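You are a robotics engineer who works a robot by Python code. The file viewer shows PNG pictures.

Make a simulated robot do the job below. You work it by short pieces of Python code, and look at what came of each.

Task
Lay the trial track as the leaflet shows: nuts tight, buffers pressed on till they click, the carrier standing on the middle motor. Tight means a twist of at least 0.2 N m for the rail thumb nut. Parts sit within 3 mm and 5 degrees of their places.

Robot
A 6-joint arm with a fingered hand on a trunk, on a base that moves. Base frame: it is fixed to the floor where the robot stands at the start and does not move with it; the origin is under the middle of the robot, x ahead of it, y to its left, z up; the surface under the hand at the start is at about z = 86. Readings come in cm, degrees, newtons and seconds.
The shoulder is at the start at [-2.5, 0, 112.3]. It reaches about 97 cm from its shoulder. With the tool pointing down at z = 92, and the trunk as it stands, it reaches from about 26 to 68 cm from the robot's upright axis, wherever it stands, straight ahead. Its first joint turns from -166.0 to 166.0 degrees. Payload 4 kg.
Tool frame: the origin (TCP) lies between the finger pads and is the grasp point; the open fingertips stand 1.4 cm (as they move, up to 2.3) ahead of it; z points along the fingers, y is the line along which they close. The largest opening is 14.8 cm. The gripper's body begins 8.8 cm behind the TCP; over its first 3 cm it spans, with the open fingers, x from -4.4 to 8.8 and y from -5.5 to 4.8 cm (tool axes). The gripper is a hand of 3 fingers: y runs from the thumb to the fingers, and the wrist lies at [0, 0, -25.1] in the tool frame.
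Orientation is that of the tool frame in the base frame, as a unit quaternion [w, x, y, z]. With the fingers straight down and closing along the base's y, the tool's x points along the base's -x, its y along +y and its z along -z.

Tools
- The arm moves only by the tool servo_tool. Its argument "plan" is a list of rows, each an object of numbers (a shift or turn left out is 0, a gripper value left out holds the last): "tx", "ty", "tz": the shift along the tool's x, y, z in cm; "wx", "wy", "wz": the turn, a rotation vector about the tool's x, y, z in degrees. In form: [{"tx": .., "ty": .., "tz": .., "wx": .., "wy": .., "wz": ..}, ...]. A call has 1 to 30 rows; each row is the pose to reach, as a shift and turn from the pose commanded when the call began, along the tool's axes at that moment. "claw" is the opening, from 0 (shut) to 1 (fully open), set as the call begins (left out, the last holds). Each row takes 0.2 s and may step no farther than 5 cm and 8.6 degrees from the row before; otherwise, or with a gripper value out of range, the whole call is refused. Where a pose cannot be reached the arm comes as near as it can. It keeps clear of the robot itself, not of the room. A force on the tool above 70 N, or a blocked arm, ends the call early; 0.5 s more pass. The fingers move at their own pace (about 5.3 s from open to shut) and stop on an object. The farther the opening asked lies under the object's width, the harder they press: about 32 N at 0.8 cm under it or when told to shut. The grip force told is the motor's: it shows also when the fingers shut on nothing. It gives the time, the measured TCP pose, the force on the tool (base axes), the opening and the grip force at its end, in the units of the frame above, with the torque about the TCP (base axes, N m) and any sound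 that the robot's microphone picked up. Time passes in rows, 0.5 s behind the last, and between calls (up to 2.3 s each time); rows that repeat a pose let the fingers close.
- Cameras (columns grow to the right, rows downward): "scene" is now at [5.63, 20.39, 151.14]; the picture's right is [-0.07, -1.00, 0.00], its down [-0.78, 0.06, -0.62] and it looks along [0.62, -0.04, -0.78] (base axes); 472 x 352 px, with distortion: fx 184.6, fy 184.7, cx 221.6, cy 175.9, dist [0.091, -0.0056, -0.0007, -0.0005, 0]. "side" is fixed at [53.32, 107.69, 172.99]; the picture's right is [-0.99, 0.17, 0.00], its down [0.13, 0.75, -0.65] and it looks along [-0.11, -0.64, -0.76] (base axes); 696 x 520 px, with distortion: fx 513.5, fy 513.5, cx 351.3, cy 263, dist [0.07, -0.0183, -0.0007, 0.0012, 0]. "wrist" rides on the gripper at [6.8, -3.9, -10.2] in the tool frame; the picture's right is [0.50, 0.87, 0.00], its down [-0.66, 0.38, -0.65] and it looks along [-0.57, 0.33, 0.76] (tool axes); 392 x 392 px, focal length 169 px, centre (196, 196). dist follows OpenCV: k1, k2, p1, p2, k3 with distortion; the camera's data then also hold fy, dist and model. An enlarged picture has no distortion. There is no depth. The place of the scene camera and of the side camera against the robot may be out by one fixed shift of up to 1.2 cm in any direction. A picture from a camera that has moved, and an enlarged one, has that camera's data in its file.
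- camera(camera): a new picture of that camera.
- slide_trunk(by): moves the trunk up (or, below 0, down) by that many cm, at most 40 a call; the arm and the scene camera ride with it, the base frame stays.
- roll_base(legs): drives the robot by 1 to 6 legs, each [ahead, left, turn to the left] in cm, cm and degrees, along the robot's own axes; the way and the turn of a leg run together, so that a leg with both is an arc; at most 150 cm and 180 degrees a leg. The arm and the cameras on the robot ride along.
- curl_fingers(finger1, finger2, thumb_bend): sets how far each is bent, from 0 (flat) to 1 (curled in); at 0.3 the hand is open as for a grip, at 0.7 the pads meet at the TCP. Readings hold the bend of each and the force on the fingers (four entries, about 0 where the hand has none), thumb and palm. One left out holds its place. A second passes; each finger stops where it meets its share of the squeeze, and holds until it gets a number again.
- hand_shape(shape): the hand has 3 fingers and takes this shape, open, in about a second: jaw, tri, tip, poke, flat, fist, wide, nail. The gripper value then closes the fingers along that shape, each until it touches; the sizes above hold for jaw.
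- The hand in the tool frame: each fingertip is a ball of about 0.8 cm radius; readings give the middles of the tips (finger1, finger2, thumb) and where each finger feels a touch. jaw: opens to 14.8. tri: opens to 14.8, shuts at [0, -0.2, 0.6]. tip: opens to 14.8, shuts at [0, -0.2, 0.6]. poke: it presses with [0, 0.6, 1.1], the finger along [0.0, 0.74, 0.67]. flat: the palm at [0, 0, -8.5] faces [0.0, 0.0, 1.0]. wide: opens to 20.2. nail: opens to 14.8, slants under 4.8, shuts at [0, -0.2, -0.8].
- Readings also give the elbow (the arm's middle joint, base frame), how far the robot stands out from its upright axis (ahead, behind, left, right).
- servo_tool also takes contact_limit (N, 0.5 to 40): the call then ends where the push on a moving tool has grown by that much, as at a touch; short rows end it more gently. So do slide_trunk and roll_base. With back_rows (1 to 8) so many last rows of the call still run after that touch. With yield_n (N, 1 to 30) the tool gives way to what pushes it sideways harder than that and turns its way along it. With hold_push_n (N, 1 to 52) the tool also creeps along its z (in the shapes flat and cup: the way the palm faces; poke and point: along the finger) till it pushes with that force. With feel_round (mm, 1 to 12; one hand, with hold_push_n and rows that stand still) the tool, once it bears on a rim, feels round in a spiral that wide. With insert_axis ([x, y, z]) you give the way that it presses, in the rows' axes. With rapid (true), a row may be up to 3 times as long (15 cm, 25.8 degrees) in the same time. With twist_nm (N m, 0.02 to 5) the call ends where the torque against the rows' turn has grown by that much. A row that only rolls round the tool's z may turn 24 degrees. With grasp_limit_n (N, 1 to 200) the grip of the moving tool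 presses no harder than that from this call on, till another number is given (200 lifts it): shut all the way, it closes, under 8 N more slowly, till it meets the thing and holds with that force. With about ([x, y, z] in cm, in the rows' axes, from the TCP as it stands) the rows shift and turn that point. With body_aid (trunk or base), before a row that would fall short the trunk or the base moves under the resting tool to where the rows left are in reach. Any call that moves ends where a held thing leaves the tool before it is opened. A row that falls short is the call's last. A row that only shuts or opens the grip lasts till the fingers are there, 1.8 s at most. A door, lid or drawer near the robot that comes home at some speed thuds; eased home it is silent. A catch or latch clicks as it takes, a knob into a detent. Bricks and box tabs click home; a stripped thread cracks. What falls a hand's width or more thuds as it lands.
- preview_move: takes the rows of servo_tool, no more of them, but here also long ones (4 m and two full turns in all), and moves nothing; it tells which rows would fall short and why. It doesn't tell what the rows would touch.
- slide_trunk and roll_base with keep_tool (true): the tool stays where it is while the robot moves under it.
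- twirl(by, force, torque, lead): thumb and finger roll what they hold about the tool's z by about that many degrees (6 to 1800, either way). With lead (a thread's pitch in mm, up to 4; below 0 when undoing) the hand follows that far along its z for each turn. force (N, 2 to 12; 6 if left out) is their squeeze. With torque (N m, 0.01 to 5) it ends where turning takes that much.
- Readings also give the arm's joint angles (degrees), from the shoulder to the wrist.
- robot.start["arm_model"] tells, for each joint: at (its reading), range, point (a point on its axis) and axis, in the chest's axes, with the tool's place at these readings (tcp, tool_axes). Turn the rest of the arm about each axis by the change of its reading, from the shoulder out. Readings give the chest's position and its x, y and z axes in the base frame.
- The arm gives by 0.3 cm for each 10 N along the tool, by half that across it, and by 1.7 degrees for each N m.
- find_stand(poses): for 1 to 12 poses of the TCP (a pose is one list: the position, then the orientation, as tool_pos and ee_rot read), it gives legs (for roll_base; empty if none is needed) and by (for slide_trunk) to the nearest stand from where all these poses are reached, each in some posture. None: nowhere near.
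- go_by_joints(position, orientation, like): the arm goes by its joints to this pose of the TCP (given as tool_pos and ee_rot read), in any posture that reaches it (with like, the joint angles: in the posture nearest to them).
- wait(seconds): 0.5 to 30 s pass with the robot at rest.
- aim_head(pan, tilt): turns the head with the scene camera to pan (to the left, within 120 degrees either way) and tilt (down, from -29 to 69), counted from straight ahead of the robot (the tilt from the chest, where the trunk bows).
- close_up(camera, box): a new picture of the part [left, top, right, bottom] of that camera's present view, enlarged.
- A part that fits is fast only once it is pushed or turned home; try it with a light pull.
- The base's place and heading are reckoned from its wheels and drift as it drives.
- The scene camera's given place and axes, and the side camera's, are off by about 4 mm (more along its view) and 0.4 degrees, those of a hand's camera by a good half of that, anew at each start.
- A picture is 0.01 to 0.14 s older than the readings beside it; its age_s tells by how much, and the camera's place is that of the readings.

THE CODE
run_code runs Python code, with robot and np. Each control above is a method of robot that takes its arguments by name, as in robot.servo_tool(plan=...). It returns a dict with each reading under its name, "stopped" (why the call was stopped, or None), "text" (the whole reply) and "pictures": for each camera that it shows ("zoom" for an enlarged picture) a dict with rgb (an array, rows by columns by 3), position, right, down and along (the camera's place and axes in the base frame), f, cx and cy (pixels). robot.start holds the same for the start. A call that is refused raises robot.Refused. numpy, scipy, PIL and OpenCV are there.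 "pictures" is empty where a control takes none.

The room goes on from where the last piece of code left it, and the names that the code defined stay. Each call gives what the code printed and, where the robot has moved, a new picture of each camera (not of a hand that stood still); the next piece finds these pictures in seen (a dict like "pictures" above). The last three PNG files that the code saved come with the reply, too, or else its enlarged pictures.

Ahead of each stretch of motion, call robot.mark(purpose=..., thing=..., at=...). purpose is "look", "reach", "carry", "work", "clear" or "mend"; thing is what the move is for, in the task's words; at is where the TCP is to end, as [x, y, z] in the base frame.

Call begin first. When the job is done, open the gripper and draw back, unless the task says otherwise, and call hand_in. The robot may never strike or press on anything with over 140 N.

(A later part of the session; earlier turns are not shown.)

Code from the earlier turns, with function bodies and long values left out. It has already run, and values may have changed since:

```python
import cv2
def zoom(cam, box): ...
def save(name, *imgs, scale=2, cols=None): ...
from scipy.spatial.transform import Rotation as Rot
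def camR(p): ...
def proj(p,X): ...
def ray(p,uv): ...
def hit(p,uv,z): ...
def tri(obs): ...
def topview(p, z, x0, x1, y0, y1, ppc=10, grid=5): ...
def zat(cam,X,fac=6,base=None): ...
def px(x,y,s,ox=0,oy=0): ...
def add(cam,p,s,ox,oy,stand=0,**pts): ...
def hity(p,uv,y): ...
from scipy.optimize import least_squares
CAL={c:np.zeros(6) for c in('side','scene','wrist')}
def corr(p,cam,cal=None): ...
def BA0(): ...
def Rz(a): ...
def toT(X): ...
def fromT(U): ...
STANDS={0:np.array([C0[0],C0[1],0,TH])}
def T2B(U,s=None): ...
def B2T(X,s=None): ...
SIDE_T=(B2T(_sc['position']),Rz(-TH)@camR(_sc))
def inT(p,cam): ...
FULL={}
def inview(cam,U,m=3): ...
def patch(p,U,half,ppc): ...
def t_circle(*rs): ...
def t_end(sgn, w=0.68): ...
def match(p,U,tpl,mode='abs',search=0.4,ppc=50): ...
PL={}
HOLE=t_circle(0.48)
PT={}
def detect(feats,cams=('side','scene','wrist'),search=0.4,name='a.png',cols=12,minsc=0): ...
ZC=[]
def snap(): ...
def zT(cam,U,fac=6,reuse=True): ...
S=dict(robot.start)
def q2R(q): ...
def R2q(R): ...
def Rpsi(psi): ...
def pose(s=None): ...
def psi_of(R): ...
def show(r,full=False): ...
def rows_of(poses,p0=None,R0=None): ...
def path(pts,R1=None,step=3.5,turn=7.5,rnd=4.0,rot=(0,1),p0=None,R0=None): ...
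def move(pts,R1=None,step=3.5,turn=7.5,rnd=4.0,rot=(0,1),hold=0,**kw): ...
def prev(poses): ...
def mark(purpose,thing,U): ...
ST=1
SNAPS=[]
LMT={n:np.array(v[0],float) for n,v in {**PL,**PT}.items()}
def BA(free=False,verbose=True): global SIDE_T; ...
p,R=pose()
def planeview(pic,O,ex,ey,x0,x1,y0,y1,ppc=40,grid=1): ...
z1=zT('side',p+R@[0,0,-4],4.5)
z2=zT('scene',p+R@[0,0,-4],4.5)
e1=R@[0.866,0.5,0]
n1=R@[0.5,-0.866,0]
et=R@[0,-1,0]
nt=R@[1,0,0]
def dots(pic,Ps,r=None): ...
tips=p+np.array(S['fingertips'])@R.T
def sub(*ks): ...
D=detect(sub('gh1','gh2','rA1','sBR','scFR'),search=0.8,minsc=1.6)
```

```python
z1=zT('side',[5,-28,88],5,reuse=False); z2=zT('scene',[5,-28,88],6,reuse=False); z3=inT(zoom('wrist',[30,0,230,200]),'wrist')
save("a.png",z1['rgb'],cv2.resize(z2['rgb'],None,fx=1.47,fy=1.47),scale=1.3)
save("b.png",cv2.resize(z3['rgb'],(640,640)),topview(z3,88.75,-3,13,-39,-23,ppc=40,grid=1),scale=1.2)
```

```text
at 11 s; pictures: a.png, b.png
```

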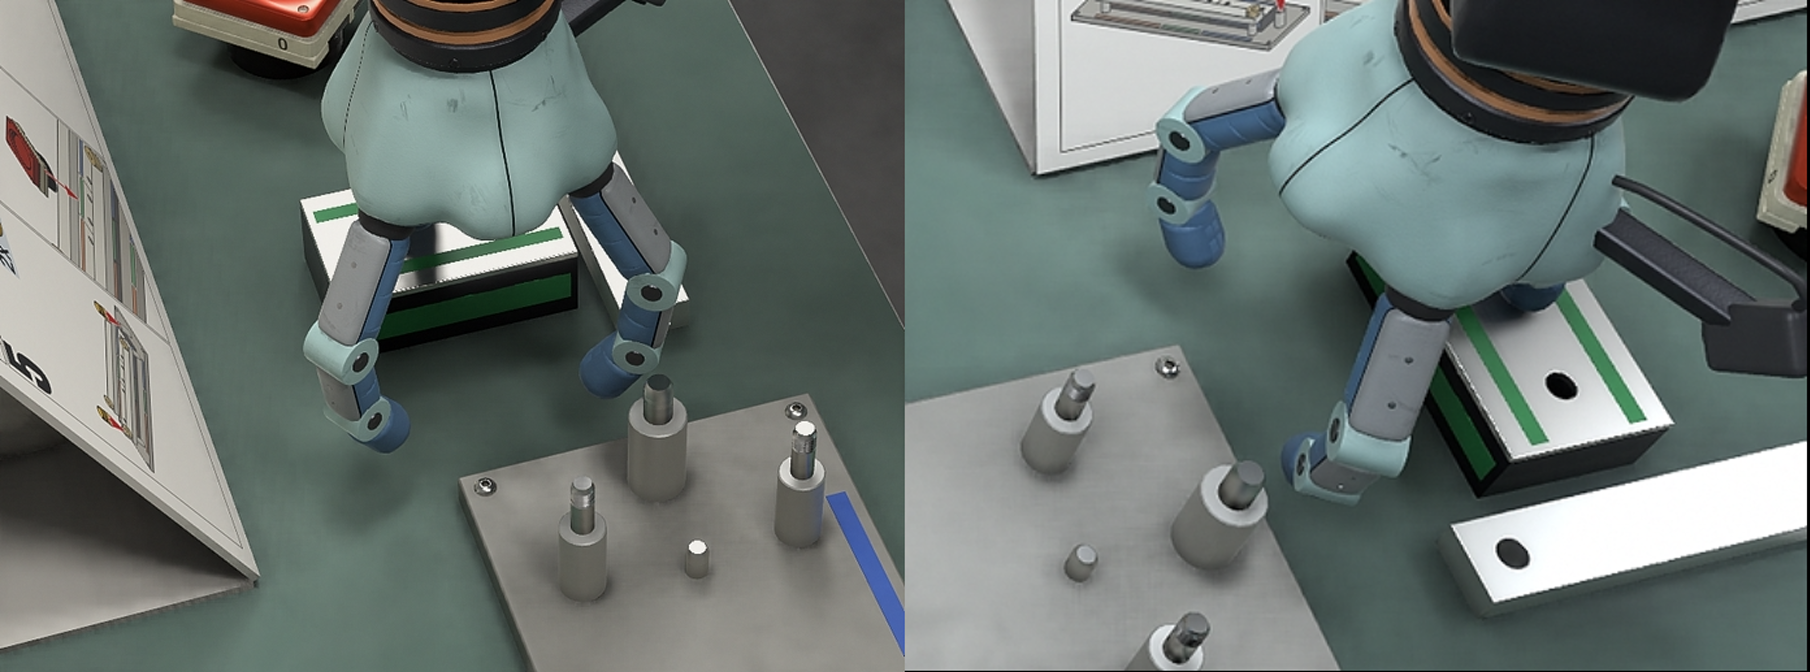

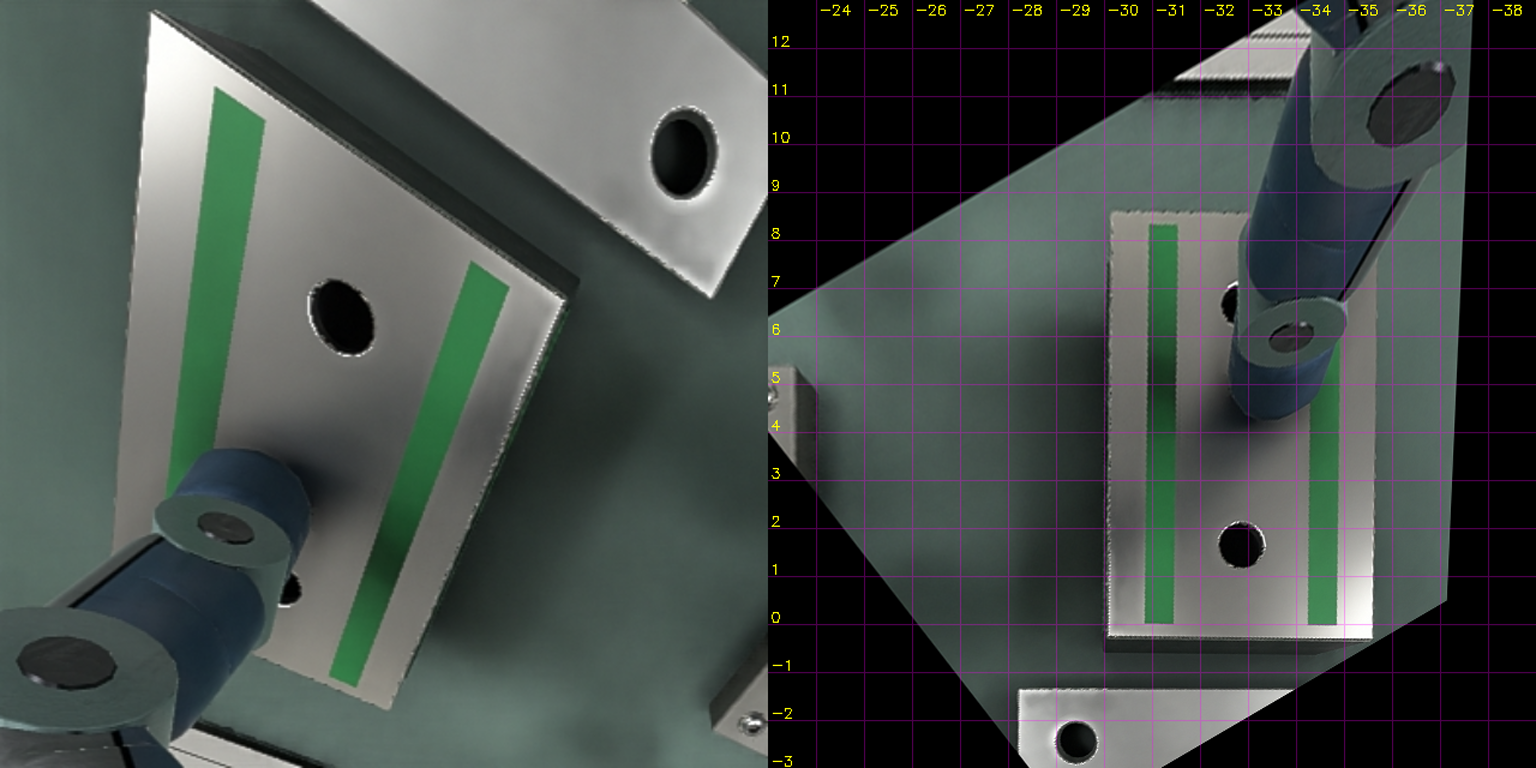

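```python
VC={'scene':np.zeros(6),'wrist':np.zeros(6)}
def setpose(q):
    cam=q['cam']
    if cam=='side': o,R=SIDE_T
    else:
        e=CAL[cam]+VC[cam]; o,R=q['raw']; o=B2T(o+R@e[:3]); R=Rz(-STANDS[ST][3])@R@Rot.from_rotvec(np.radians(e[3:])).as_matrix()
    q['position']=o; q['right'],q['down'],q['along']=R.T; return q
def inT(p,cam):
    q=dict(p); q['raw']=(np.array(p['position'],float),camR(p)); q['cam']=cam; q['stand']=ST
    return setpose(q)
def snap():
    ZC.clear()
    for c in VC: VC[c]=np.zeros(6)
    for cam in('side','scene','wrist'): FULL[cam]=inT(robot.camera(camera=cam)['pictures'][cam],cam)
def resid(d,X):
    p=d['p']; c=(X-p['position'])@camR(p); return c[:2]-(d['uv']-[p['cx'],p['cy']])/p['f']*c[2]
def localize(feats,cams=('wrist','scene'),name=None,store=True,search=0.3):
    D=detect(feats,cams=cams,search=search,minsc=2.2,name=name); keep=[]
    for cam in cams:
        Dc=[d for d in D if d['cam']==cam]
        for it in range(2):
            if len(Dc)<2: VC[cam]=np.zeros(6); break
            def res(x):
                VC[cam]=x; r=[]
                for d in Dc: setpose(d['p']); r+=list(resid(d,LMT[d['n']])/0.012)
                return np.r_[r,x/np.array([.06]*3+[.12]*3)]
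            s=least_squares(res,np.zeros(6),loss='soft_l1'); r=np.abs(res(s.x)[:-6].reshape(-1,2)).max(1)*0.012
            Dc=[d for d,e in zip(Dc,r) if e<0.05]
        print(cam,len(Dc),'marks, view corr',VC[cam]); keep+=Dc
        setpose(FULL[cam])
    for c_,f_,p in ZC: setpose(p)
    if store and keep: SNAPS.append(keep)
    return keep
def truepose():
    # tool pose as the localized wrist camera gives it
    o,R=FULL['wrist']['raw']; e=CAL['wrist']; o0=B2T(o+R@e[:3]); R0=Rz(-STANDS[ST][3])@R@Rot.from_rotvec(np.radians(e[3:])).as_matrix()
    dR=camR(FULL['wrist'])@R0.T; p,Rt=pose(); return FULL['wrist']['position']+dR@(p-o0),dR@Rt
def motor_model(L):
    M={'h+':([L/2-1.9,0,0],HOLE,'dark'),'h-':([-L/2+1.9,0,0],HOLE,'dark')}
    for sx in(1,-1):
        for sy in(1,-1):
            P,N=t_end(-sx,0.6); M[f"s{sx:+d}{sy:+d}"]=([sx*(L/2-0.25),sy*1.7,0.02],(P[:,::-1],N[:,::-1]),'sat')
    return M
MODELS=dict(green=motor_model(8.8),blue=motor_model(11.8),orange=motor_model(14.8),
  rail={'h+':([16.6,0,0],HOLE,'dark'),'h-':([-16.6,0,0],HOLE,'dark')},nut={'h':([0,0,0],t_circle(0.42),'dark')})
def fit_part(model,c,R,cams=('side','scene','wrist'),search=0.4,flat=False,name='a.png',drop=(),sig=(0.5,0.5,0.3,2,2,3),minsc=2.4):
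    M=MODELS[model]; c=np.array(c,float); A=R[:2,:2]
    F={n:(c+R@np.array(x),(t[0]@A.T,t[1]@A.T),m) for n,(x,t,m) in M.items()}
    D=detect(F,cams=cams,search=search,minsc=minsc,name=name); D=[d for i,d in enumerate(D) if i not in drop]
    sg=np.array([1,1,0.01,0.02,0.02,5]) if flat else np.array(sig)
    for it in range(2):
        def res(x):
            R2=Rot.from_rotvec(np.radians(x[3:])).as_matrix()@R
            return np.r_[np.ravel([resid(d,c+x[:3]+R2@np.array(M[d['n']][0])) for d in D])/0.015,x/sg]
        s=least_squares(res,np.zeros(6),loss='soft_l1'); r=np.abs(res(s.x)[:-6].reshape(-1,2)).max(1)*0.015
        if it==0: D=[d for d,e in zip(D,r) if e<0.07]
    x=s.x; R2=Rot.from_rotvec(np.radians(x[3:])).as_matrix()@R
    print(model,'c',c+x[:3],'yaw %.2f'%np.degrees(np.arctan2(R2[1,0],R2[0,0])),'up-tilt',np.degrees(R2[:2,2]),'n',[d['cam'][:2]+d['n'] for d in D],'maxres %.3f'%(r.max() if len(r) else -1))
    return c+x[:3],R2
for n_ in('gh1','gh2'): PT.pop(n_)
snap(); localize({**PL,**sub('rA1','nut1')})
cg,Rg=fit_part('green',[4.14,-32.8,88.75],Rz(-0.5),flat=True)
print(pose()[0],truepose()[0],psi_of(truepose()[1]))
```

```text
wrist 6 marks, view corr [ 0.13  0.04  0.03  0.14 -0.02 -0.1 ]
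scene 24 marks, view corr [ 0.02  0.    0.02 -0.01 -0.03  0.01]
green c [  4.1  -32.77  88.75] yaw -0.55 up-tilt [0. 0.] n ['sis+1-1', 'sis-1+1', 'sch-', 'scs-1+1', 'scs-1-1', 'wrh-', 'wrs+1+1', 'wrs-1+1', 'wrs-1-1'] maxres 0.014
[  4.9  -25.72  90.24] [  4.86 -25.6   90.22] 90.21866622233621
at 11 s; pictures: a.png
```

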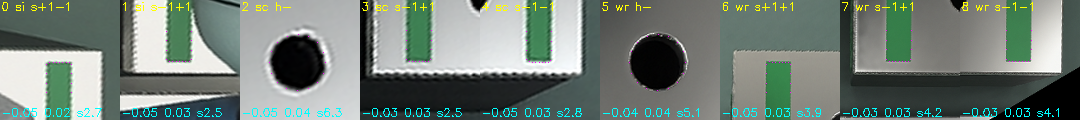

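```python
mark("mend","green (middle) motor",[4.12,-30.8,88.35])
p,_=pose()
move([[p[0],p[1],92.0],[4.15,-30.8,92.0],[4.15,-30.8,90.9]],Rpsi(89.45),rnd=1.0,step=2.5)
snap(); c2,R2=fit_part('green',cg,Rg,flat=True,cams=('wrist',),name=None)
if np.linalg.norm(c2-cg)<0.25:
    mark("reach","green (middle) motor",[4.12,-30.8,88.35])
    move([[4.15,-30.8,88.35]],Rpsi(89.45),contact_limit=6)
    if not S['stopped']:
        show(robot.curl_fingers(finger1=0.64,finger2=0.64,thumb_bend=0.5))
    snap(); localize({**sub('rA1','nut1','sBR','scFR','scBR','bufR','sOL','oh1','bh2')}); c2,R2=fit_part('green',cg,Rg,search=0.7)
```

```text
t=12.1 stop=None T=[  4.41 -30.93  91.04] psi=89.82 tilt=[-0.19  0.47] F=[ 0.28 -0.14 -1.  ] M=[-0.02  0.01 -0.01] w=8.1 g=0.0
   bend [0.5, 0.5, 0.41] ff [0.0, 0.0, 0.0, 0.0, 0.0, 0.1] tips [[3.91, 2.25, 0.63], [-3.83, 2.11, 0.57], [-0.02, -6.4, 0.64]] j [23.2, 20.6, 0.0, 120.9, 6.3, 32.0, -126.8] base [7.8, 40.75, -0.0] chest [2.2, 40.55, 112.66]
   >> joints allow a turn about the tool's z of: [300.0, -40.0]
green c [  4.05 -32.79  88.73] yaw -0.61 up-tilt [0.01 0.  ] n ['wrh+', 'wrh-', 'wrs+1+1', 'wrs+1-1', 'wrs-1+1', 'wrs-1-1'] maxres 0.033
t=13.7 stop=None T=[  4.19 -30.99  88.45] psi=89.24 tilt=[ 0.22 -0.13] F=[ 0.43  0.14 -0.3 ] M=[-0.   -0.01  0.  ] w=8.1 g=0.0
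   bend [0.5, 0.5, 0.41] ff [0.0, 0.0, 0.0, 0.0, 0.0, 0.0] tips [[3.91, 2.25, 0.63], [-3.83, 2.11, 0.57], [-0.02, -6.4, 0.64]] j [22.7, 23.7, 0.0, 122.0, 6.4, 27.2, -126.0] base [7.8, 40.75, -0.0] chest [2.19, 40.54, 112.66]
   >> joints allow a turn about the tool's z of: [300.0, -40.0]
t=14.8 stop=None T=[  4.21 -31.03  88.47] psi=89.24 tilt=[ 0.23 -0.02] F=[-0.95 -1.58  1.8 ] M=[ 0.12  0.04 -0.03] w=5.38 g=23.4
   bend [0.59, 0.59, 0.48] ff [11.3, 11.2, 0.1, 0.1, 24.0, 0.1] tips [[2.15, 1.56, 0.83], [-2.11, 1.63, 0.89], [0.01, -4.91, 0.57]] j [22.8, 23.7, 0.0, 121.9, 6.6, 27.3, -126.4] base [7.8, 40.75, -0.0] chest [2.19, 40.52, 112.66]
   >> mean force: [-0.29, -0.44, 0.29] | touch: [[2.07, 1.12, 0.92], [-2.15, 1.18, 0.88], [0.02, -4.49, 0.68]]
wrist 2 marks, view corr [ 0.08 -0.06  0.    0.03  0.04 -0.04]
scene 9 marks, view corr [-0.01 -0.    0.01 -0.02 -0.01  0.01]
green c [  4.1  -32.56  88.75] yaw -0.61 up-tilt [ 0.09 -0.08] n ['sih-', 'sis-1-1', 'sch+', 'scs+1+1', 'wrh+', 'wrh-', 'wrs+1+1', 'wrs+1-1', 'wrs-1+1', 'wrs-1-1'] maxres 0.026
at 15 s; pictures: scene, wrist, side, a.png
```

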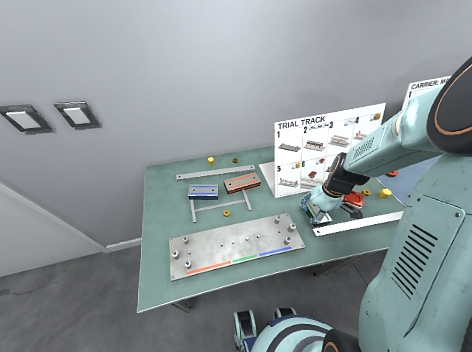

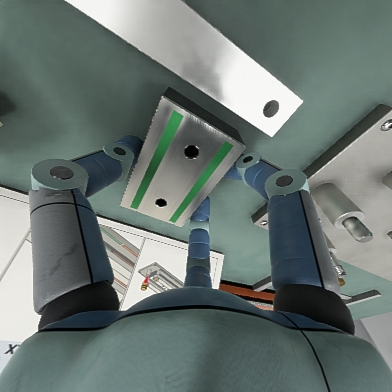

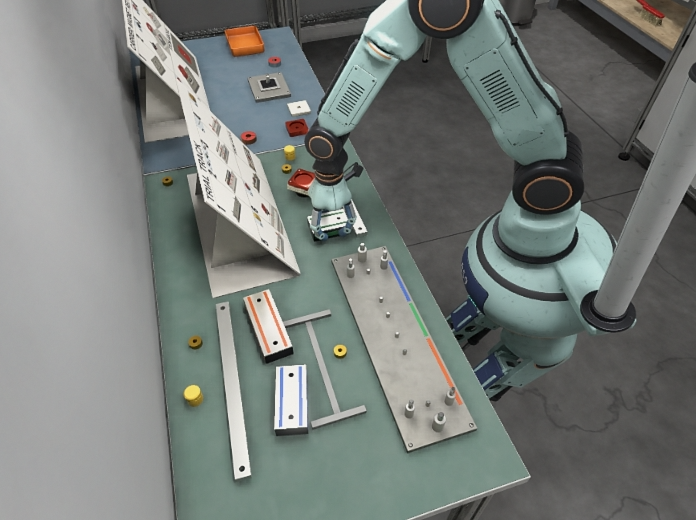

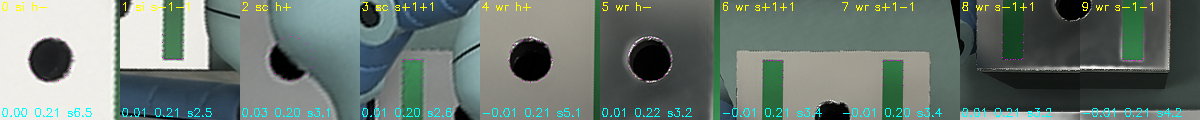

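```python
HELD={}
def sethold(c,R):
    p,Rt=truepose(); HELD['t']=Rt.T@(c-p); HELD['R']=Rt.T@R; print('held at',HELD['t'])
def tool_for(c,R):
    Rt=R@HELD['R'].T; return np.array(c,float)-Rt@HELD['t'],Rt
def held_pred():
    p,Rt=truepose(); return p+Rt@HELD['t'],Rt@HELD['R']
sethold(c2,R2)
pt,Rt=tool_for([0,-1.5,92.3],Rz(-90)); print(pt,psi_of(Rt))
mark("carry","green (middle) motor",pt-[0,0,2.33])
p,_=pose()
move([[p[0],p[1],98],[pt[0],pt[1],98],pt],Rt,rnd=3.5,rot=(0.12,0.88))
snap(); localize({**PL,**sub('rA1','nut1','oh1','oh2','bh1','bh2')},name='b.png'); c2,R2=fit_part('green',*held_pred(),search=0.4); sethold(c2,R2)
```

```text
held at [ 0.   -1.58 -0.33]
[ 1.58 -1.51 91.97] -0.09487012663398428
t=18.9 stop=None T=[ 1.57 -1.3  91.78] psi=0.04 tilt=[-0.04 -0.48] F=[-0.34 -0.25 -4.8 ] M=[-0.01 -0.03  0.01] w=5.41 g=23.5
   bend [0.59, 0.59, 0.49] ff [11.8, 11.7, 0.1, 0.0, 23.5, 0.1] tips [[2.12, 1.79, 0.84], [-2.08, 1.81, 0.79], [-0.05, -4.77, 0.62]] j [-23.4, 12.1, 0.0, 135.4, -8.1, 25.9, 21.9] base [7.79, 40.75, -0.0] chest [2.2, 40.55, 112.66]
   >> touch: [[2.12, 1.38, 0.87], [-2.09, 1.29, 0.89], [0.0, -4.32, 0.58]] | joints allow a turn about the tool's z of: [150.0, -190.0]
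wrist 7 marks, view corr [-0.17  0.02 -0.1  -0.01  0.01  0.01]
scene 23 marks, view corr [ 0.    0.    0.02 -0.01 -0.02  0.  ]
green c [-0.09 -1.28 92.06] yaw -89.88 up-tilt [1.77 0.5 ] n ['sih-', 'sis-1+1', 'sis-1-1', 'sch+', 'sch-', 'scs+1-1', 'scs-1+1', 'scs-1-1', 'wrh+', 'wrh-', 'wrs+1+1', 'wrs+1-1', 'wrs-1+1', 'wrs-1-1'] maxres 0.017
held at [ 0.06 -1.49 -0.19]
at 19 s; pictures: scene, wrist, side, b.png, a.png
```

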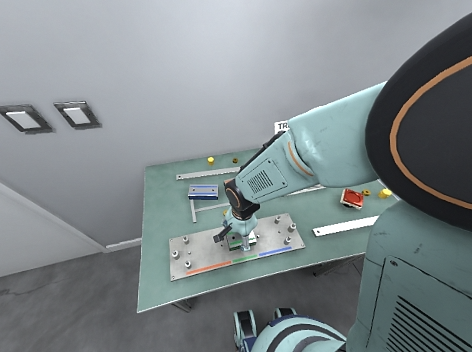

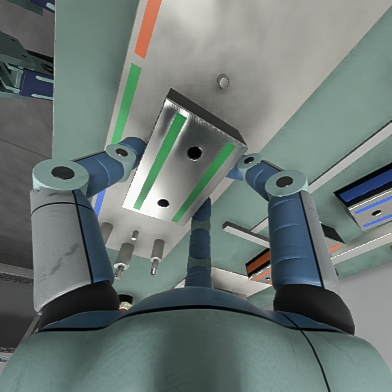

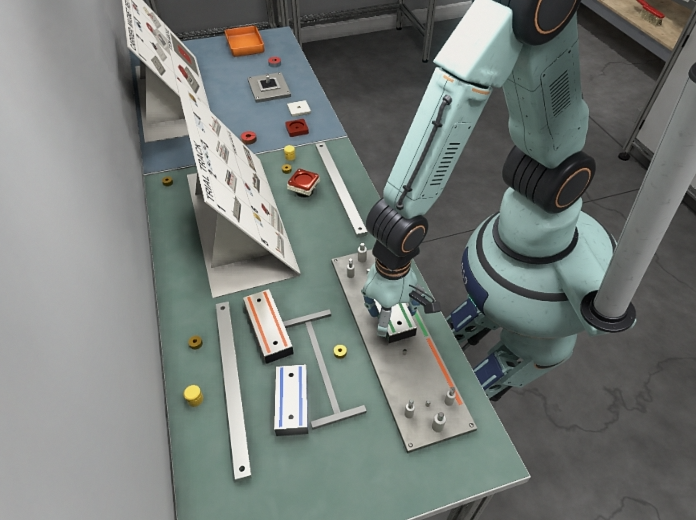

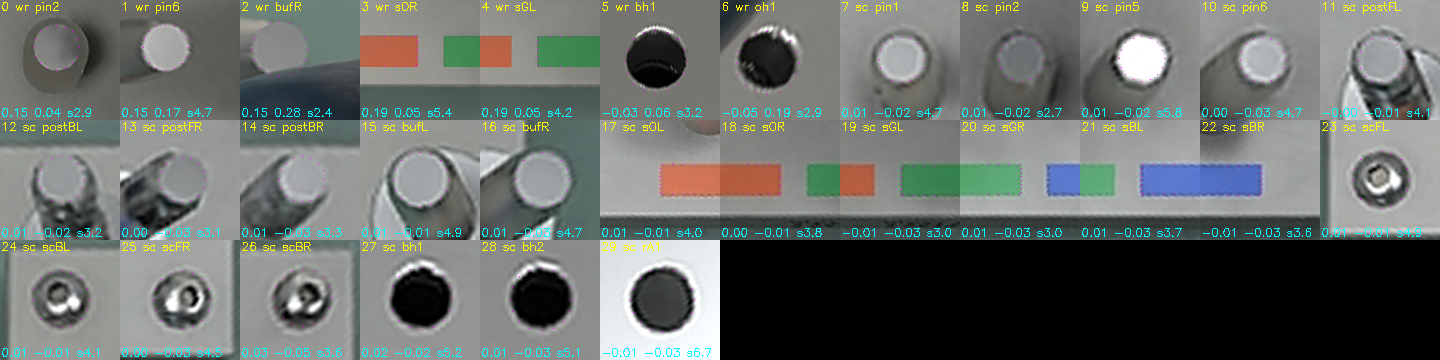

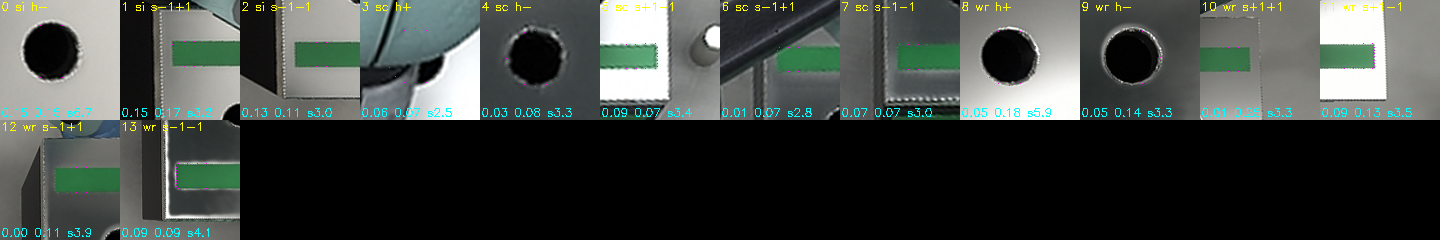

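```python
def tmove(pts,R1=None,step=3.5,turn=7.5,rnd=4.0,rot=(0,1),hold=0,**kw):
    p0,R0=truepose(); P=path(pts,R1,step,turn,rnd,rot,p0,R0); P+=[P[-1]]*hold
    assert len(P)<=30,len(P)
    return show(robot.servo_tool(plan=rows_of(P,p0,R0),**kw))
def rel(d,w=(0,0,0),n=1,hold=0,**kw):
    p0,R0=pose(); P=[(p0+np.array(d)*k/n,Rot.from_rotvec(np.radians(w)*k/n).as_matrix()@R0) for k in range(1,n+1)]; P+=[P[-1]]*hold
    return show(robot.servo_tool(plan=rows_of(P),**kw))
pt,Rt=tool_for([0,-1.5,91.35],Rz(-90)); print(pt,truepose()[0])
tmove([pt],Rt,step=0.5)
snap(); localize({**PL,**sub('nut1','oh1','oh2','bh1','bh2')}); c2,R2=fit_part('green',*held_pred(),search=0.3); sethold(c2,R2)
print('bottom',c2-3*R2[:,2])
```

```text
[ 1.5  -1.56 91.21] [ 1.41 -1.34 91.87]
t=19.8 stop=None T=[ 1.67 -1.42 91.15] psi=-0.53 tilt=[1.63 0.03] F=[-0.48  0.17 -3.7 ] M=[ 0.01 -0.12  0.01] w=5.41 g=23.8
   bend [0.59, 0.59, 0.49] ff [11.9, 11.8, 0.0, 0.0, 23.5, 0.0] tips [[2.12, 1.79, 0.84], [-2.08, 1.81, 0.79], [-0.05, -4.77, 0.62]] j [-22.8, 12.2, 0.0, 137.0, -8.8, 22.3, 22.4] base [7.8, 40.75, -0.0] chest [2.21, 40.55, 112.66]
   >> touch: [[2.12, 1.24, 0.9], [-2.18, 1.34, 0.79], [-0.03, -4.26, 0.59]] | joints allow a turn about the tool's z of: [150.0, -190.0]
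wrist 6 marks, view corr [-0.18  0.05 -0.1   0.04  0.03 -0.14]
scene 24 marks, view corr [-0.01 -0.    0.02 -0.02 -0.01  0.  ]
green c [-0.08 -1.57 91.4 ] yaw -90.31 up-tilt [ 0.11 -0.09] n ['sih-', 'sis-1+1', 'sis-1-1', 'sch-', 'scs+1-1', 'scs-1-1', 'wrh+', 'wrh-', 'wrs+1+1', 'wrs+1-1', 'wrs-1+1', 'wrs-1-1'] maxres 0.014
held at [-0.1  -1.57 -0.2 ]
bottom [-0.08 -1.56 88.4 ]
at 20 s; pictures: scene, wrist, side, a.png
```

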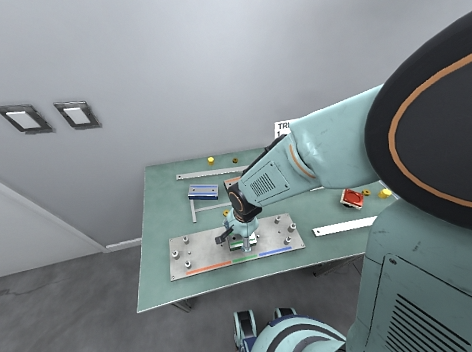

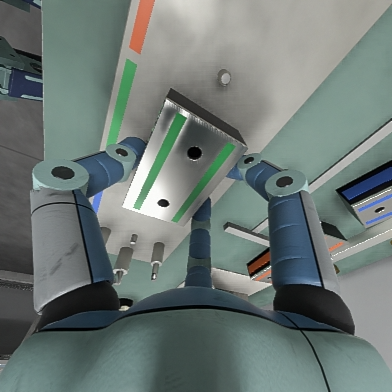

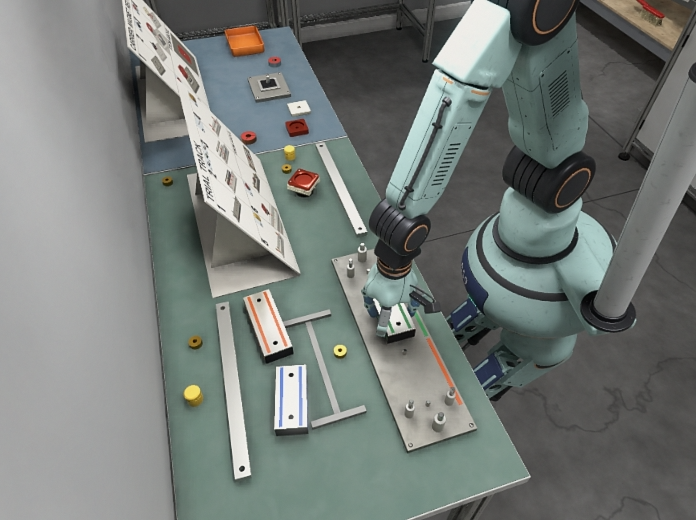

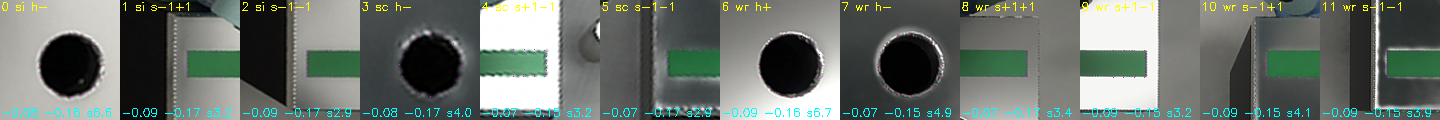

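```python
r=robot.camera(camera='wrist'); print(list(r.keys()))
def insert(dxy,dz,w=(0,0,0),first=0.15,stepz=0.3,**kw):
    p0,R0=pose(); R1=Rot.from_rotvec(np.radians(w)).as_matrix()@R0
    zs=np.linspace(first,dz,int(np.ceil((dz-first)/stepz))+1)
    return show(robot.servo_tool(plan=rows_of([(p0+[dxy[0],dxy[1],-z],R1) for z in zs]),**kw))
insert([0.07,0.05],1.75,w=(0,0,0.25),contact_limit=8)
snap(); localize({**sub('sOR','sGL','pin2','pin6','sOL','sBR','bufR','oh1','bh1','bh2')}); c2,R2=fit_part('green',*held_pred(),search=0.3)
```

```text
['stopped', 'text', 'taken', 'pictures']
t=21.9 stop=stopped in row 7: the force on the tool changed by as much as was asked; the commanded pose now lies on the row's line, as far along as the tool got T=[ 1.7 -1.4 89.7] psi=0.04 tilt=[1.8  0.19] F=[-0.01 -0.1  -2.  ] M=[-0.01 -0.03  0.01] w=5.41 g=24.0
   bend [0.58, 0.59, 0.49] ff [12.0, 12.1, 0.0, 0.0, 24.3, 0.0] tips [[2.12, 1.79, 0.84], [-2.08, 1.81, 0.79], [-0.05, -4.77, 0.62]] j [-22.6, 14.7, 0.0, 137.1, -9.8, 19.7, 23.0] base [7.8, 40.75, -0.0] chest [2.19, 40.55, 112.66]
   >> touch: [[2.13, 1.28, 0.88], [-2.07, 1.29, 0.92], [-0.01, -4.3, 0.57]] | joints allow a turn about the tool's z of: [150.0, -190.0] | stopped in row 7: the force on the tool changed by as much as was asked; the commanded pose now lies on the row's line, as far along as the tool got
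wrist 6 marks, view corr [-0.19  0.04 -0.02 -0.   -0.08 -0.1 ]
scene 8 marks, view corr [ 0.01  0.02  0.02 -0.   -0.02  0.01]
green c [-0.   -1.55 89.95] yaw -89.85 up-tilt [ 0.26 -0.11] n ['sih-', 'sis-1+1', 'sis-1-1', 'sch-', 'scs+1-1', 'scs-1-1', 'wrh+', 'wrh-', 'wrs+1+1', 'wrs+1-1', 'wrs-1+1', 'wrs-1-1'] maxres 0.015
at 22 s; pictures: scene, wrist, side, a.png
```

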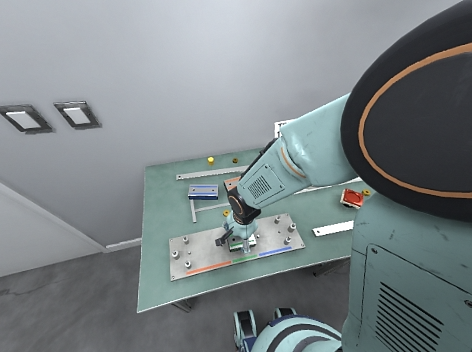

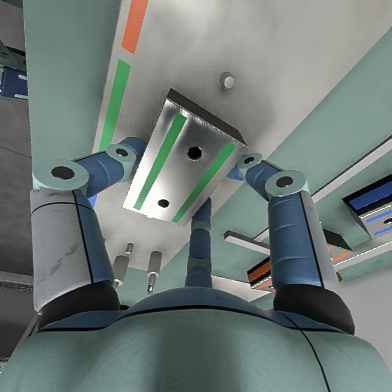

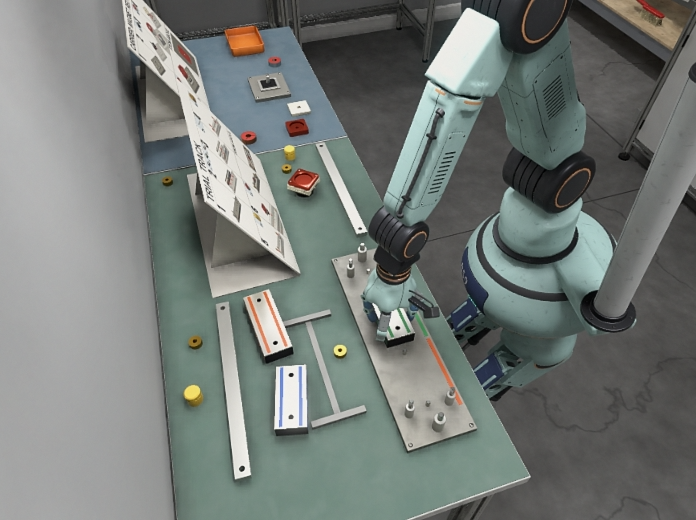

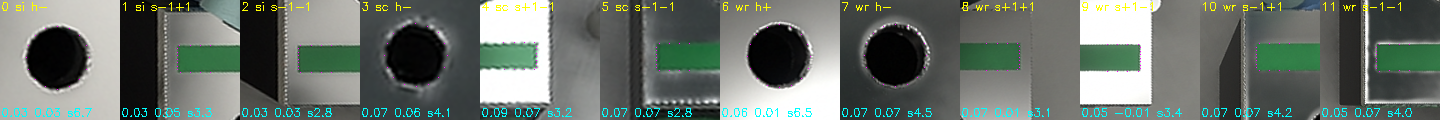

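```python
p,_=pose()
mark("clear","green (middle) motor",[p[0],p[1],93])
show(robot.curl_fingers(finger1=0.5,finger2=0.5,thumb_bend=0.39))
def part_from(h1,h2):
    d=LMT[h1]-LMT[h2]; return (LMT[h1]+LMT[h2])/2,Rz(np.degrees(np.arctan2(d[1],d[0])))
cb,Rb=part_from('bh1','bh2')
g=cb+Rb@[-1.6,2.15,-0.4]; ps=psi_of(Rb); print(g,ps)
mark("reach","blue motor",g)
move([[p[0],p[1],94],[g[0],g[1],94],[g[0],g[1],90.9]],Rpsi(ps),rnd=1.8,rot=(0.1,0.9))
for n_ in('bh1','bh2'): PT.pop(n_)
for n_ in('pin3','pin4'): PL.pop(n_)
snap(); localize({**PL,**sub('nut1','nut2','oh1','oh2','rB1','rB2')}); c2,R2=fit_part('blue',cb,Rb,flat=True); fit_part('green',[0,-1.5,89.95],Rz(-90),cams=('side','scene'),name=None)
print(truepose()[0],psi_of(truepose()[1]))
BA()
```

```text
t=22.9 stop=None T=[ 1.71 -1.41 89.65] psi=0.04 tilt=[1.71 0.12] F=[-0.14  0.43 -0.2 ] M=[-0.02 -0.01  0.02] w=8.26 g=0.1
   bend [0.5, 0.5, 0.41] ff [0.1, 0.0, 0.1, 0.1, 0.0, 0.1] tips [[3.84, 2.22, 0.64], [-3.91, 2.23, 0.64], [0.01, -6.66, 0.62]] j [-22.6, 14.8, 0.0, 137.1, -9.8, 19.7, 22.9] base [7.8, 40.75, -0.0] chest [2.19, 40.54, 112.66]
   >> mean force: [0.03, -0.22, -0.49]
[25.33  8.62 88.35] -13.77841742844463
t=25.8 stop=None T=[25.38  8.47 90.83] psi=-13.99 tilt=[-0.19 -0.13] F=[ 0.95  0.26 -0.1 ] M=[ 0.    0.01 -0.02] w=8.12 g=0.0
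   bend [0.5, 0.5, 0.41] ff [0.0, 0.1, 0.1, 0.1, 0.0, 0.1] tips [[3.82, 2.27, 0.62], [-3.91, 2.23, 0.64], [0.01, -6.46, 0.64]] j [-26.5, 41.0, 0.0, 80.8, -4.5, 51.6, 34.4] base [7.79, 40.75, -0.0] chest [2.19, 40.54, 112.66]
   >> joints allow a turn about the tool's z of: [130.0, -200.0]
wrist 4 marks, view corr [-0.21 -0.09  0.   -0.09 -0.02 -0.02]
scene 16 marks, view corr [-0.01  0.03  0.02  0.01 -0.02  0.01]
blue c [22.87  7.58 88.75] yaw -103.77 up-tilt [0. 0.] n ['sih-', 'sis-1+1', 'sis-1-1', 'sch+', 'sch-', 'scs+1+1', 'scs+1-1', 'scs-1+1', 'scs-1-1', 'wrh+', 'wrh-', 'wrs+1+1', 'wrs+1-1', 'wrs-1+1', 'wrs-1-1'] maxres 0.022
green c [-0.02 -1.55 89.95] yaw -89.77 up-tilt [-0.16 -0.09] n ['sih+', 'sih-', 'sis+1+1', 'sis+1-1', 'sis-1+1', 'sis-1-1', 'sch+', 'sch-', 'scs+1+1', 'scs+1-1', 'scs-1+1', 'scs-1-1'] maxres 0.012
[25.16  8.46 90.78] -13.986169845566959
rms 0.0055 []
cal [ 0.14 -0.28 -0.64 -0.15 -0.04  0.22] [-0.08  0.04  0.2  -0.    0.17 -0.  ] stand [35.16 54.32 -0.09  8.57]
(7, 'wrist') [-0.01  0.04  0.03 -0.03 -0.07 -0.03]
(8, 'scene') [-0.    0.01  0.    0.01 -0.01  0.01]
(8, 'wrist') [-0.01 -0.05  0.01 -0.01  0.    0.01]
at 26 s; pictures: scene, wrist, side, a.png
```

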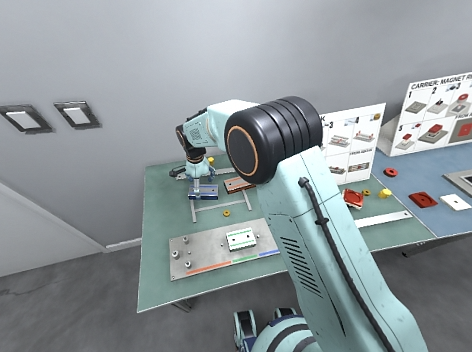

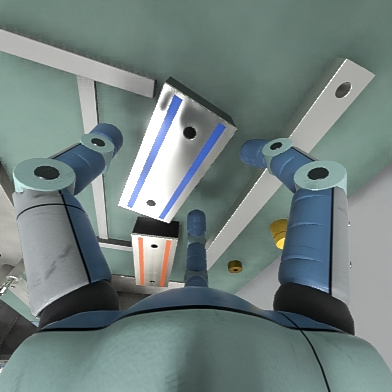

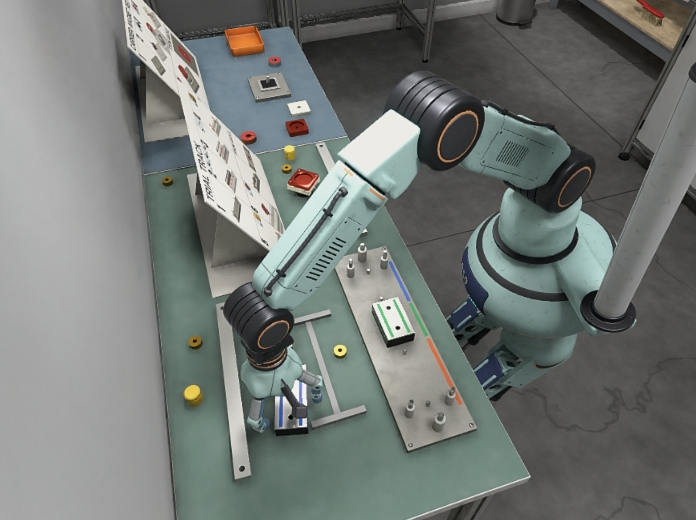

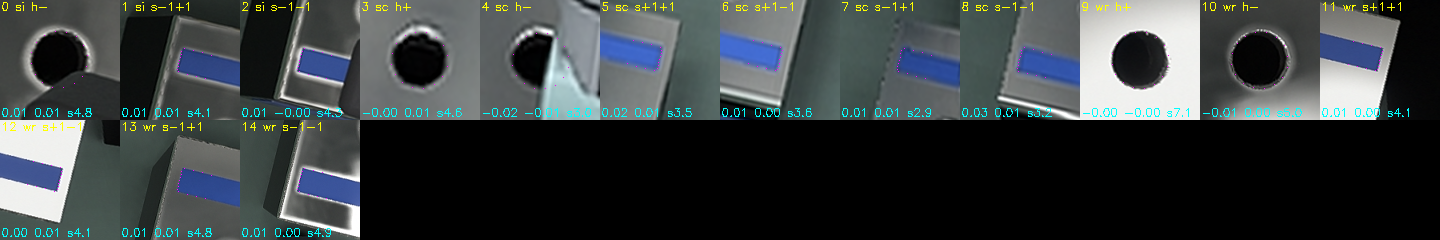

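```python
snap(); localize({**sub('nut1','nut2','oh1','oh2','rB1','rB2')},cams=('wrist',),store=False)
tmove([g],Rpsi(ps),contact_limit=6)
assert not S['stopped']
show(robot.curl_fingers(finger1=0.66,finger2=0.66,thumb_bend=0.485))
snap(); localize({**sub('nut1','nut2','oh1','oh2','rB1','rB2')},cams=('wrist',)); c2,R2=fit_part('blue',cb,Rb,search=0.6,cams=('wrist','side'),name=None); sethold(c2,R2)
assert min(S['finger forces'][:2])>6 and np.linalg.norm(c2-cb)<0.6
pt,Rt=tool_for([0,-12,93.8],Rz(-90)); print(pt,psi_of(Rt))
mark("carry","blue motor",pt-[0,0,3.85])
p,_=truepose()
tmove([[p[0],p[1],97],[pt[0],pt[1],97],[pt[0],pt[1],95.8]],Rt,rnd=4.5,rot=(0.1,0.9))
snap(); localize({**PL,**sub('rA1','nut1','oh1','oh2')}); c2,R2=fit_part('blue',*held_pred(),search=0.6,sig=(.5,.5,.5,6,6,3)); c2,R2=fit_part('blue',c2,R2,search=0.3); sethold(c2,R2)
```

```text
wrist 4 marks, view corr [-0.02 -0.08  0.02 -0.06  0.06  0.01]
t=27.2 stop=None T=[25.39  8.56 88.37] psi=-13.84 tilt=[-0.13 -0.22] F=[ 0.67  0.41 -0.1 ] M=[0. 0. 0.] w=8.12 g=0.0
   bend [0.5, 0.5, 0.41] ff [0.0, 0.0, 0.0, 0.0, 0.1, 0.1] tips [[3.82, 2.27, 0.62], [-3.91, 2.23, 0.64], [0.01, -6.46, 0.64]] j [-26.3, 43.5, 0.0, 80.6, -4.7, 49.2, 34.4] base [7.8, 40.75, -0.0] chest [2.2, 40.54, 112.66]
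   >> joints allow a turn about the tool's z of: [130.0, -200.0]
t=28.4 stop=None T=[25.36  8.57 88.35] psi=-14.00 tilt=[ 0.13 -0.19] F=[-0.33 -0.15 -0.9 ] M=[-0.02 -0.12  0.  ] w=5.44 g=17.1
   bend [0.6, 0.61, 0.47] ff [8.9, 8.1, 0.1, 0.1, 16.9, 0.1] tips [[2.01, 1.52, 0.89], [-1.76, 1.52, 0.91], [0.07, -5.06, 0.67]] j [-26.3, 43.4, 0.0, 80.8, -4.8, 48.9, 34.6] base [7.8, 40.75, -0.0] chest [2.19, 40.55, 112.66]
   >> mean force: [-0.24, 0.01, -0.19] | touch: [[1.92, 1.0, 0.9], [-1.89, 0.91, 0.95], [-0.04, -4.68, 0.59]]
wrist 3 marks, view corr [ 0.07  0.03  0.05 -0.05  0.11 -0.04]
blue c [23.09  7.47 88.72] yaw -104.78 up-tilt [-0.05  0.18] n ['wrh+', 'wrh-', 'wrs+1+1', 'wrs+1-1', 'wrs-1+1', 'wrs-1-1', 'sih-', 'sis-1+1'] maxres 0.013
held at [-1.61 -2.05 -0.39]
[  2.02 -10.35  93.41] 0.8815184188969925
t=31.4 stop=None T=[  2.1  -10.29  95.73] psi=0.93 tilt=[0.04 0.65] F=[ 0.78  0.49 -5.6 ] M=[ 0.1  -0.1   0.03] w=5.44 g=17.3
   bend [0.6, 0.61, 0.47] ff [9.3, 7.9, 0.0, 0.0, 17.0, 0.1] tips [[1.89, 1.66, 0.92], [-1.92, 1.51, 0.93], [0.07, -5.06, 0.67]] j [-6.8, 5.0, 0.0, 134.9, -0.7, 32.3, -2.2] base [7.8, 40.75, -0.0] chest [2.3, 40.5, 112.77]
   >> touch: [[1.99, 1.03, 0.88], [-1.87, 0.94, 0.94], [0.01, -4.59, 0.57]] | joints allow a turn about the tool's z of: [170.0, -170.0]
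wrist 6 marks, view corr [ 0.09 -0.   -0.02 -0.12  0.06  0.02]
scene 20 marks, view corr [ 0.01 -0.02  0.01 -0.01 -0.    0.  ]
blue c [  0.21 -12.    95.98] yaw -90.54 up-tilt [ 1.45 -4.85] n ['sih-', 'sis-1+1', 'sis-1-1', 'sch+', 'sch-', 'scs+1+1', 'scs+1-1', 'scs-1-1', 'wrh+', 'wrh-', 'wrs+1-1', 'wrs-1+1', 'wrs-1-1'] maxres 0.029
blue c [  0.22 -12.    95.95] yaw -90.54 up-tilt [ 1.34 -5.03] n ['sih-', 'sis-1+1', 'sis-1-1', 'sch+', 'sch-', 'scs+1+1', 'scs+1-1', 'scs-1-1', 'wrh+', 'wrh-', 'wrs+1+1', 'wrs+1-1', 'wrs-1+1', 'wrs-1-1'] maxres 0.036
held at [-1.73 -2.   -0.21]
at 31 s; pictures: scene, wrist, side, a.png
```

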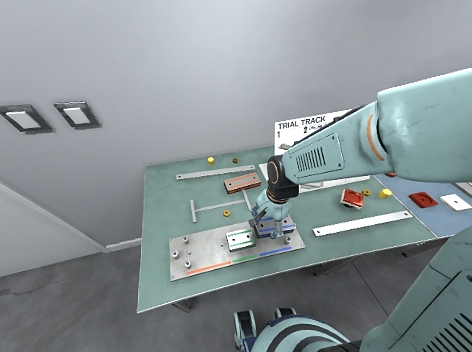

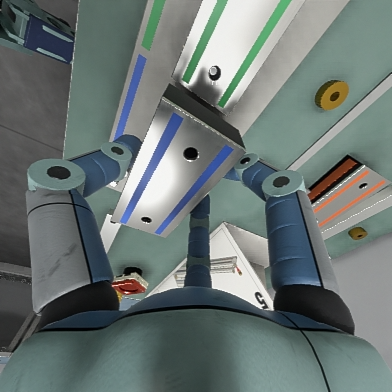

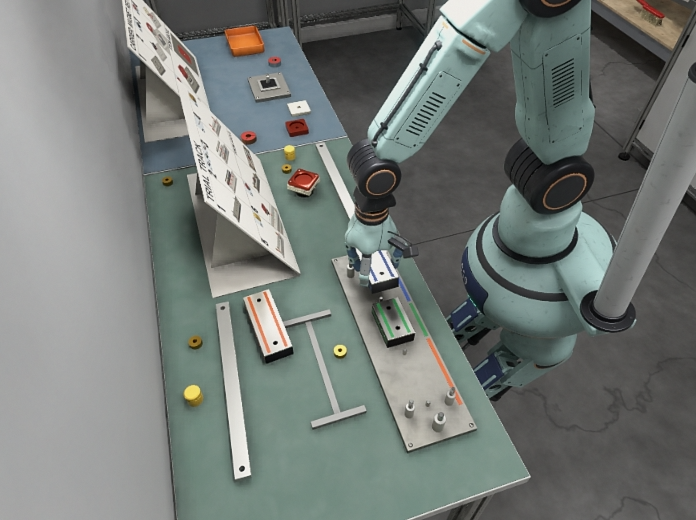

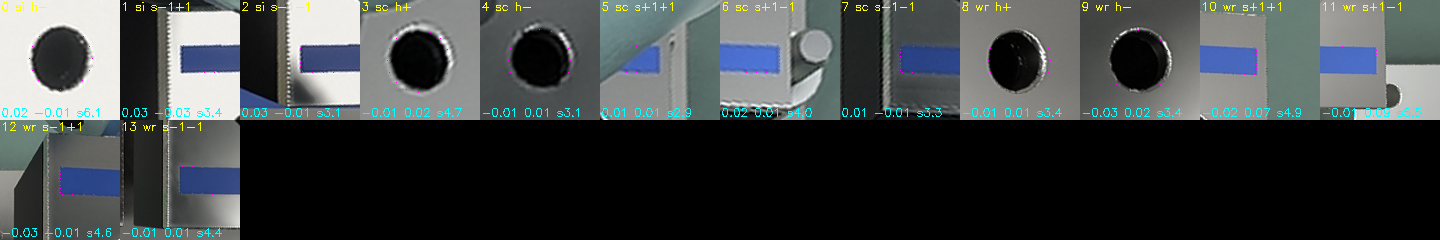

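```python
NEAR=['sOL','sOR','sGL','sGR','sBL','sBR','pin1','pin2','postFL','postBL','postFR','postBR','bufL','bufR','nut1','oh1','oh2','rA1']
def measure(model,search=0.35,name='a.png',h=3.0,**kw):
    snap(); localize(sub(*NEAR)); c,R=fit_part(model,*held_pred(),search=search,name=name,**kw); sethold(c,R); print('bottom',c-h*R[:,2]); return c,R
pt,Rt=tool_for([0,-12.05,93.35],Rz(-90)); print(pt)
tmove([pt],Rt,step=1.2,turn=2.5)
c2,R2=measure('blue')
```

```text
[  1.97 -10.29  93.05]
t=32.5 stop=None T=[  1.68 -10.46  93.15] psi=1.38 tilt=[ 1.17 -4.62] F=[-0.39 -0.55 -6.2 ] M=[ 0.11 -0.1   0.  ] w=5.44 g=16.8
   bend [0.6, 0.61, 0.47] ff [9.3, 7.9, 0.0, 0.0, 17.3, 0.0] tips [[1.89, 1.66, 0.92], [-1.92, 1.51, 0.93], [0.07, -5.06, 0.67]] j [-10.4, 8.4, 0.0, 137.3, -13.6, 26.1, 12.4] base [7.8, 40.75, -0.0] chest [2.27, 40.5, 112.77]
   >> touch: [[2.0, 1.0, 0.89], [-1.83, 1.01, 0.97], [0.01, -4.58, 0.59]] | joints allow a turn about the tool's z of: [160.0, -180.0]
wrist 7 marks, view corr [-0.02 -0.02  0.17  0.03  0.03 -0.1 ]
scene 17 marks, view corr [-0.    0.01  0.01  0.01  0.    0.01]
blue c [ -0.05 -12.14  93.38] yaw -90.04 up-tilt [ 0.3  -0.13] n ['sih-', 'sis-1+1', 'sis-1-1', 'sch+', 'sch-', 'scs+1+1', 'scs+1-1', 'scs-1-1', 'wrh+', 'wrh-', 'wrs+1+1', 'wrs+1-1', 'wrs-1+1', 'wrs-1-1'] maxres 0.014
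held at [-1.56 -1.8  -0.27]
bottom [ -0.06 -12.14  90.38]
at 33 s; pictures: scene, wrist, side, a.png
```

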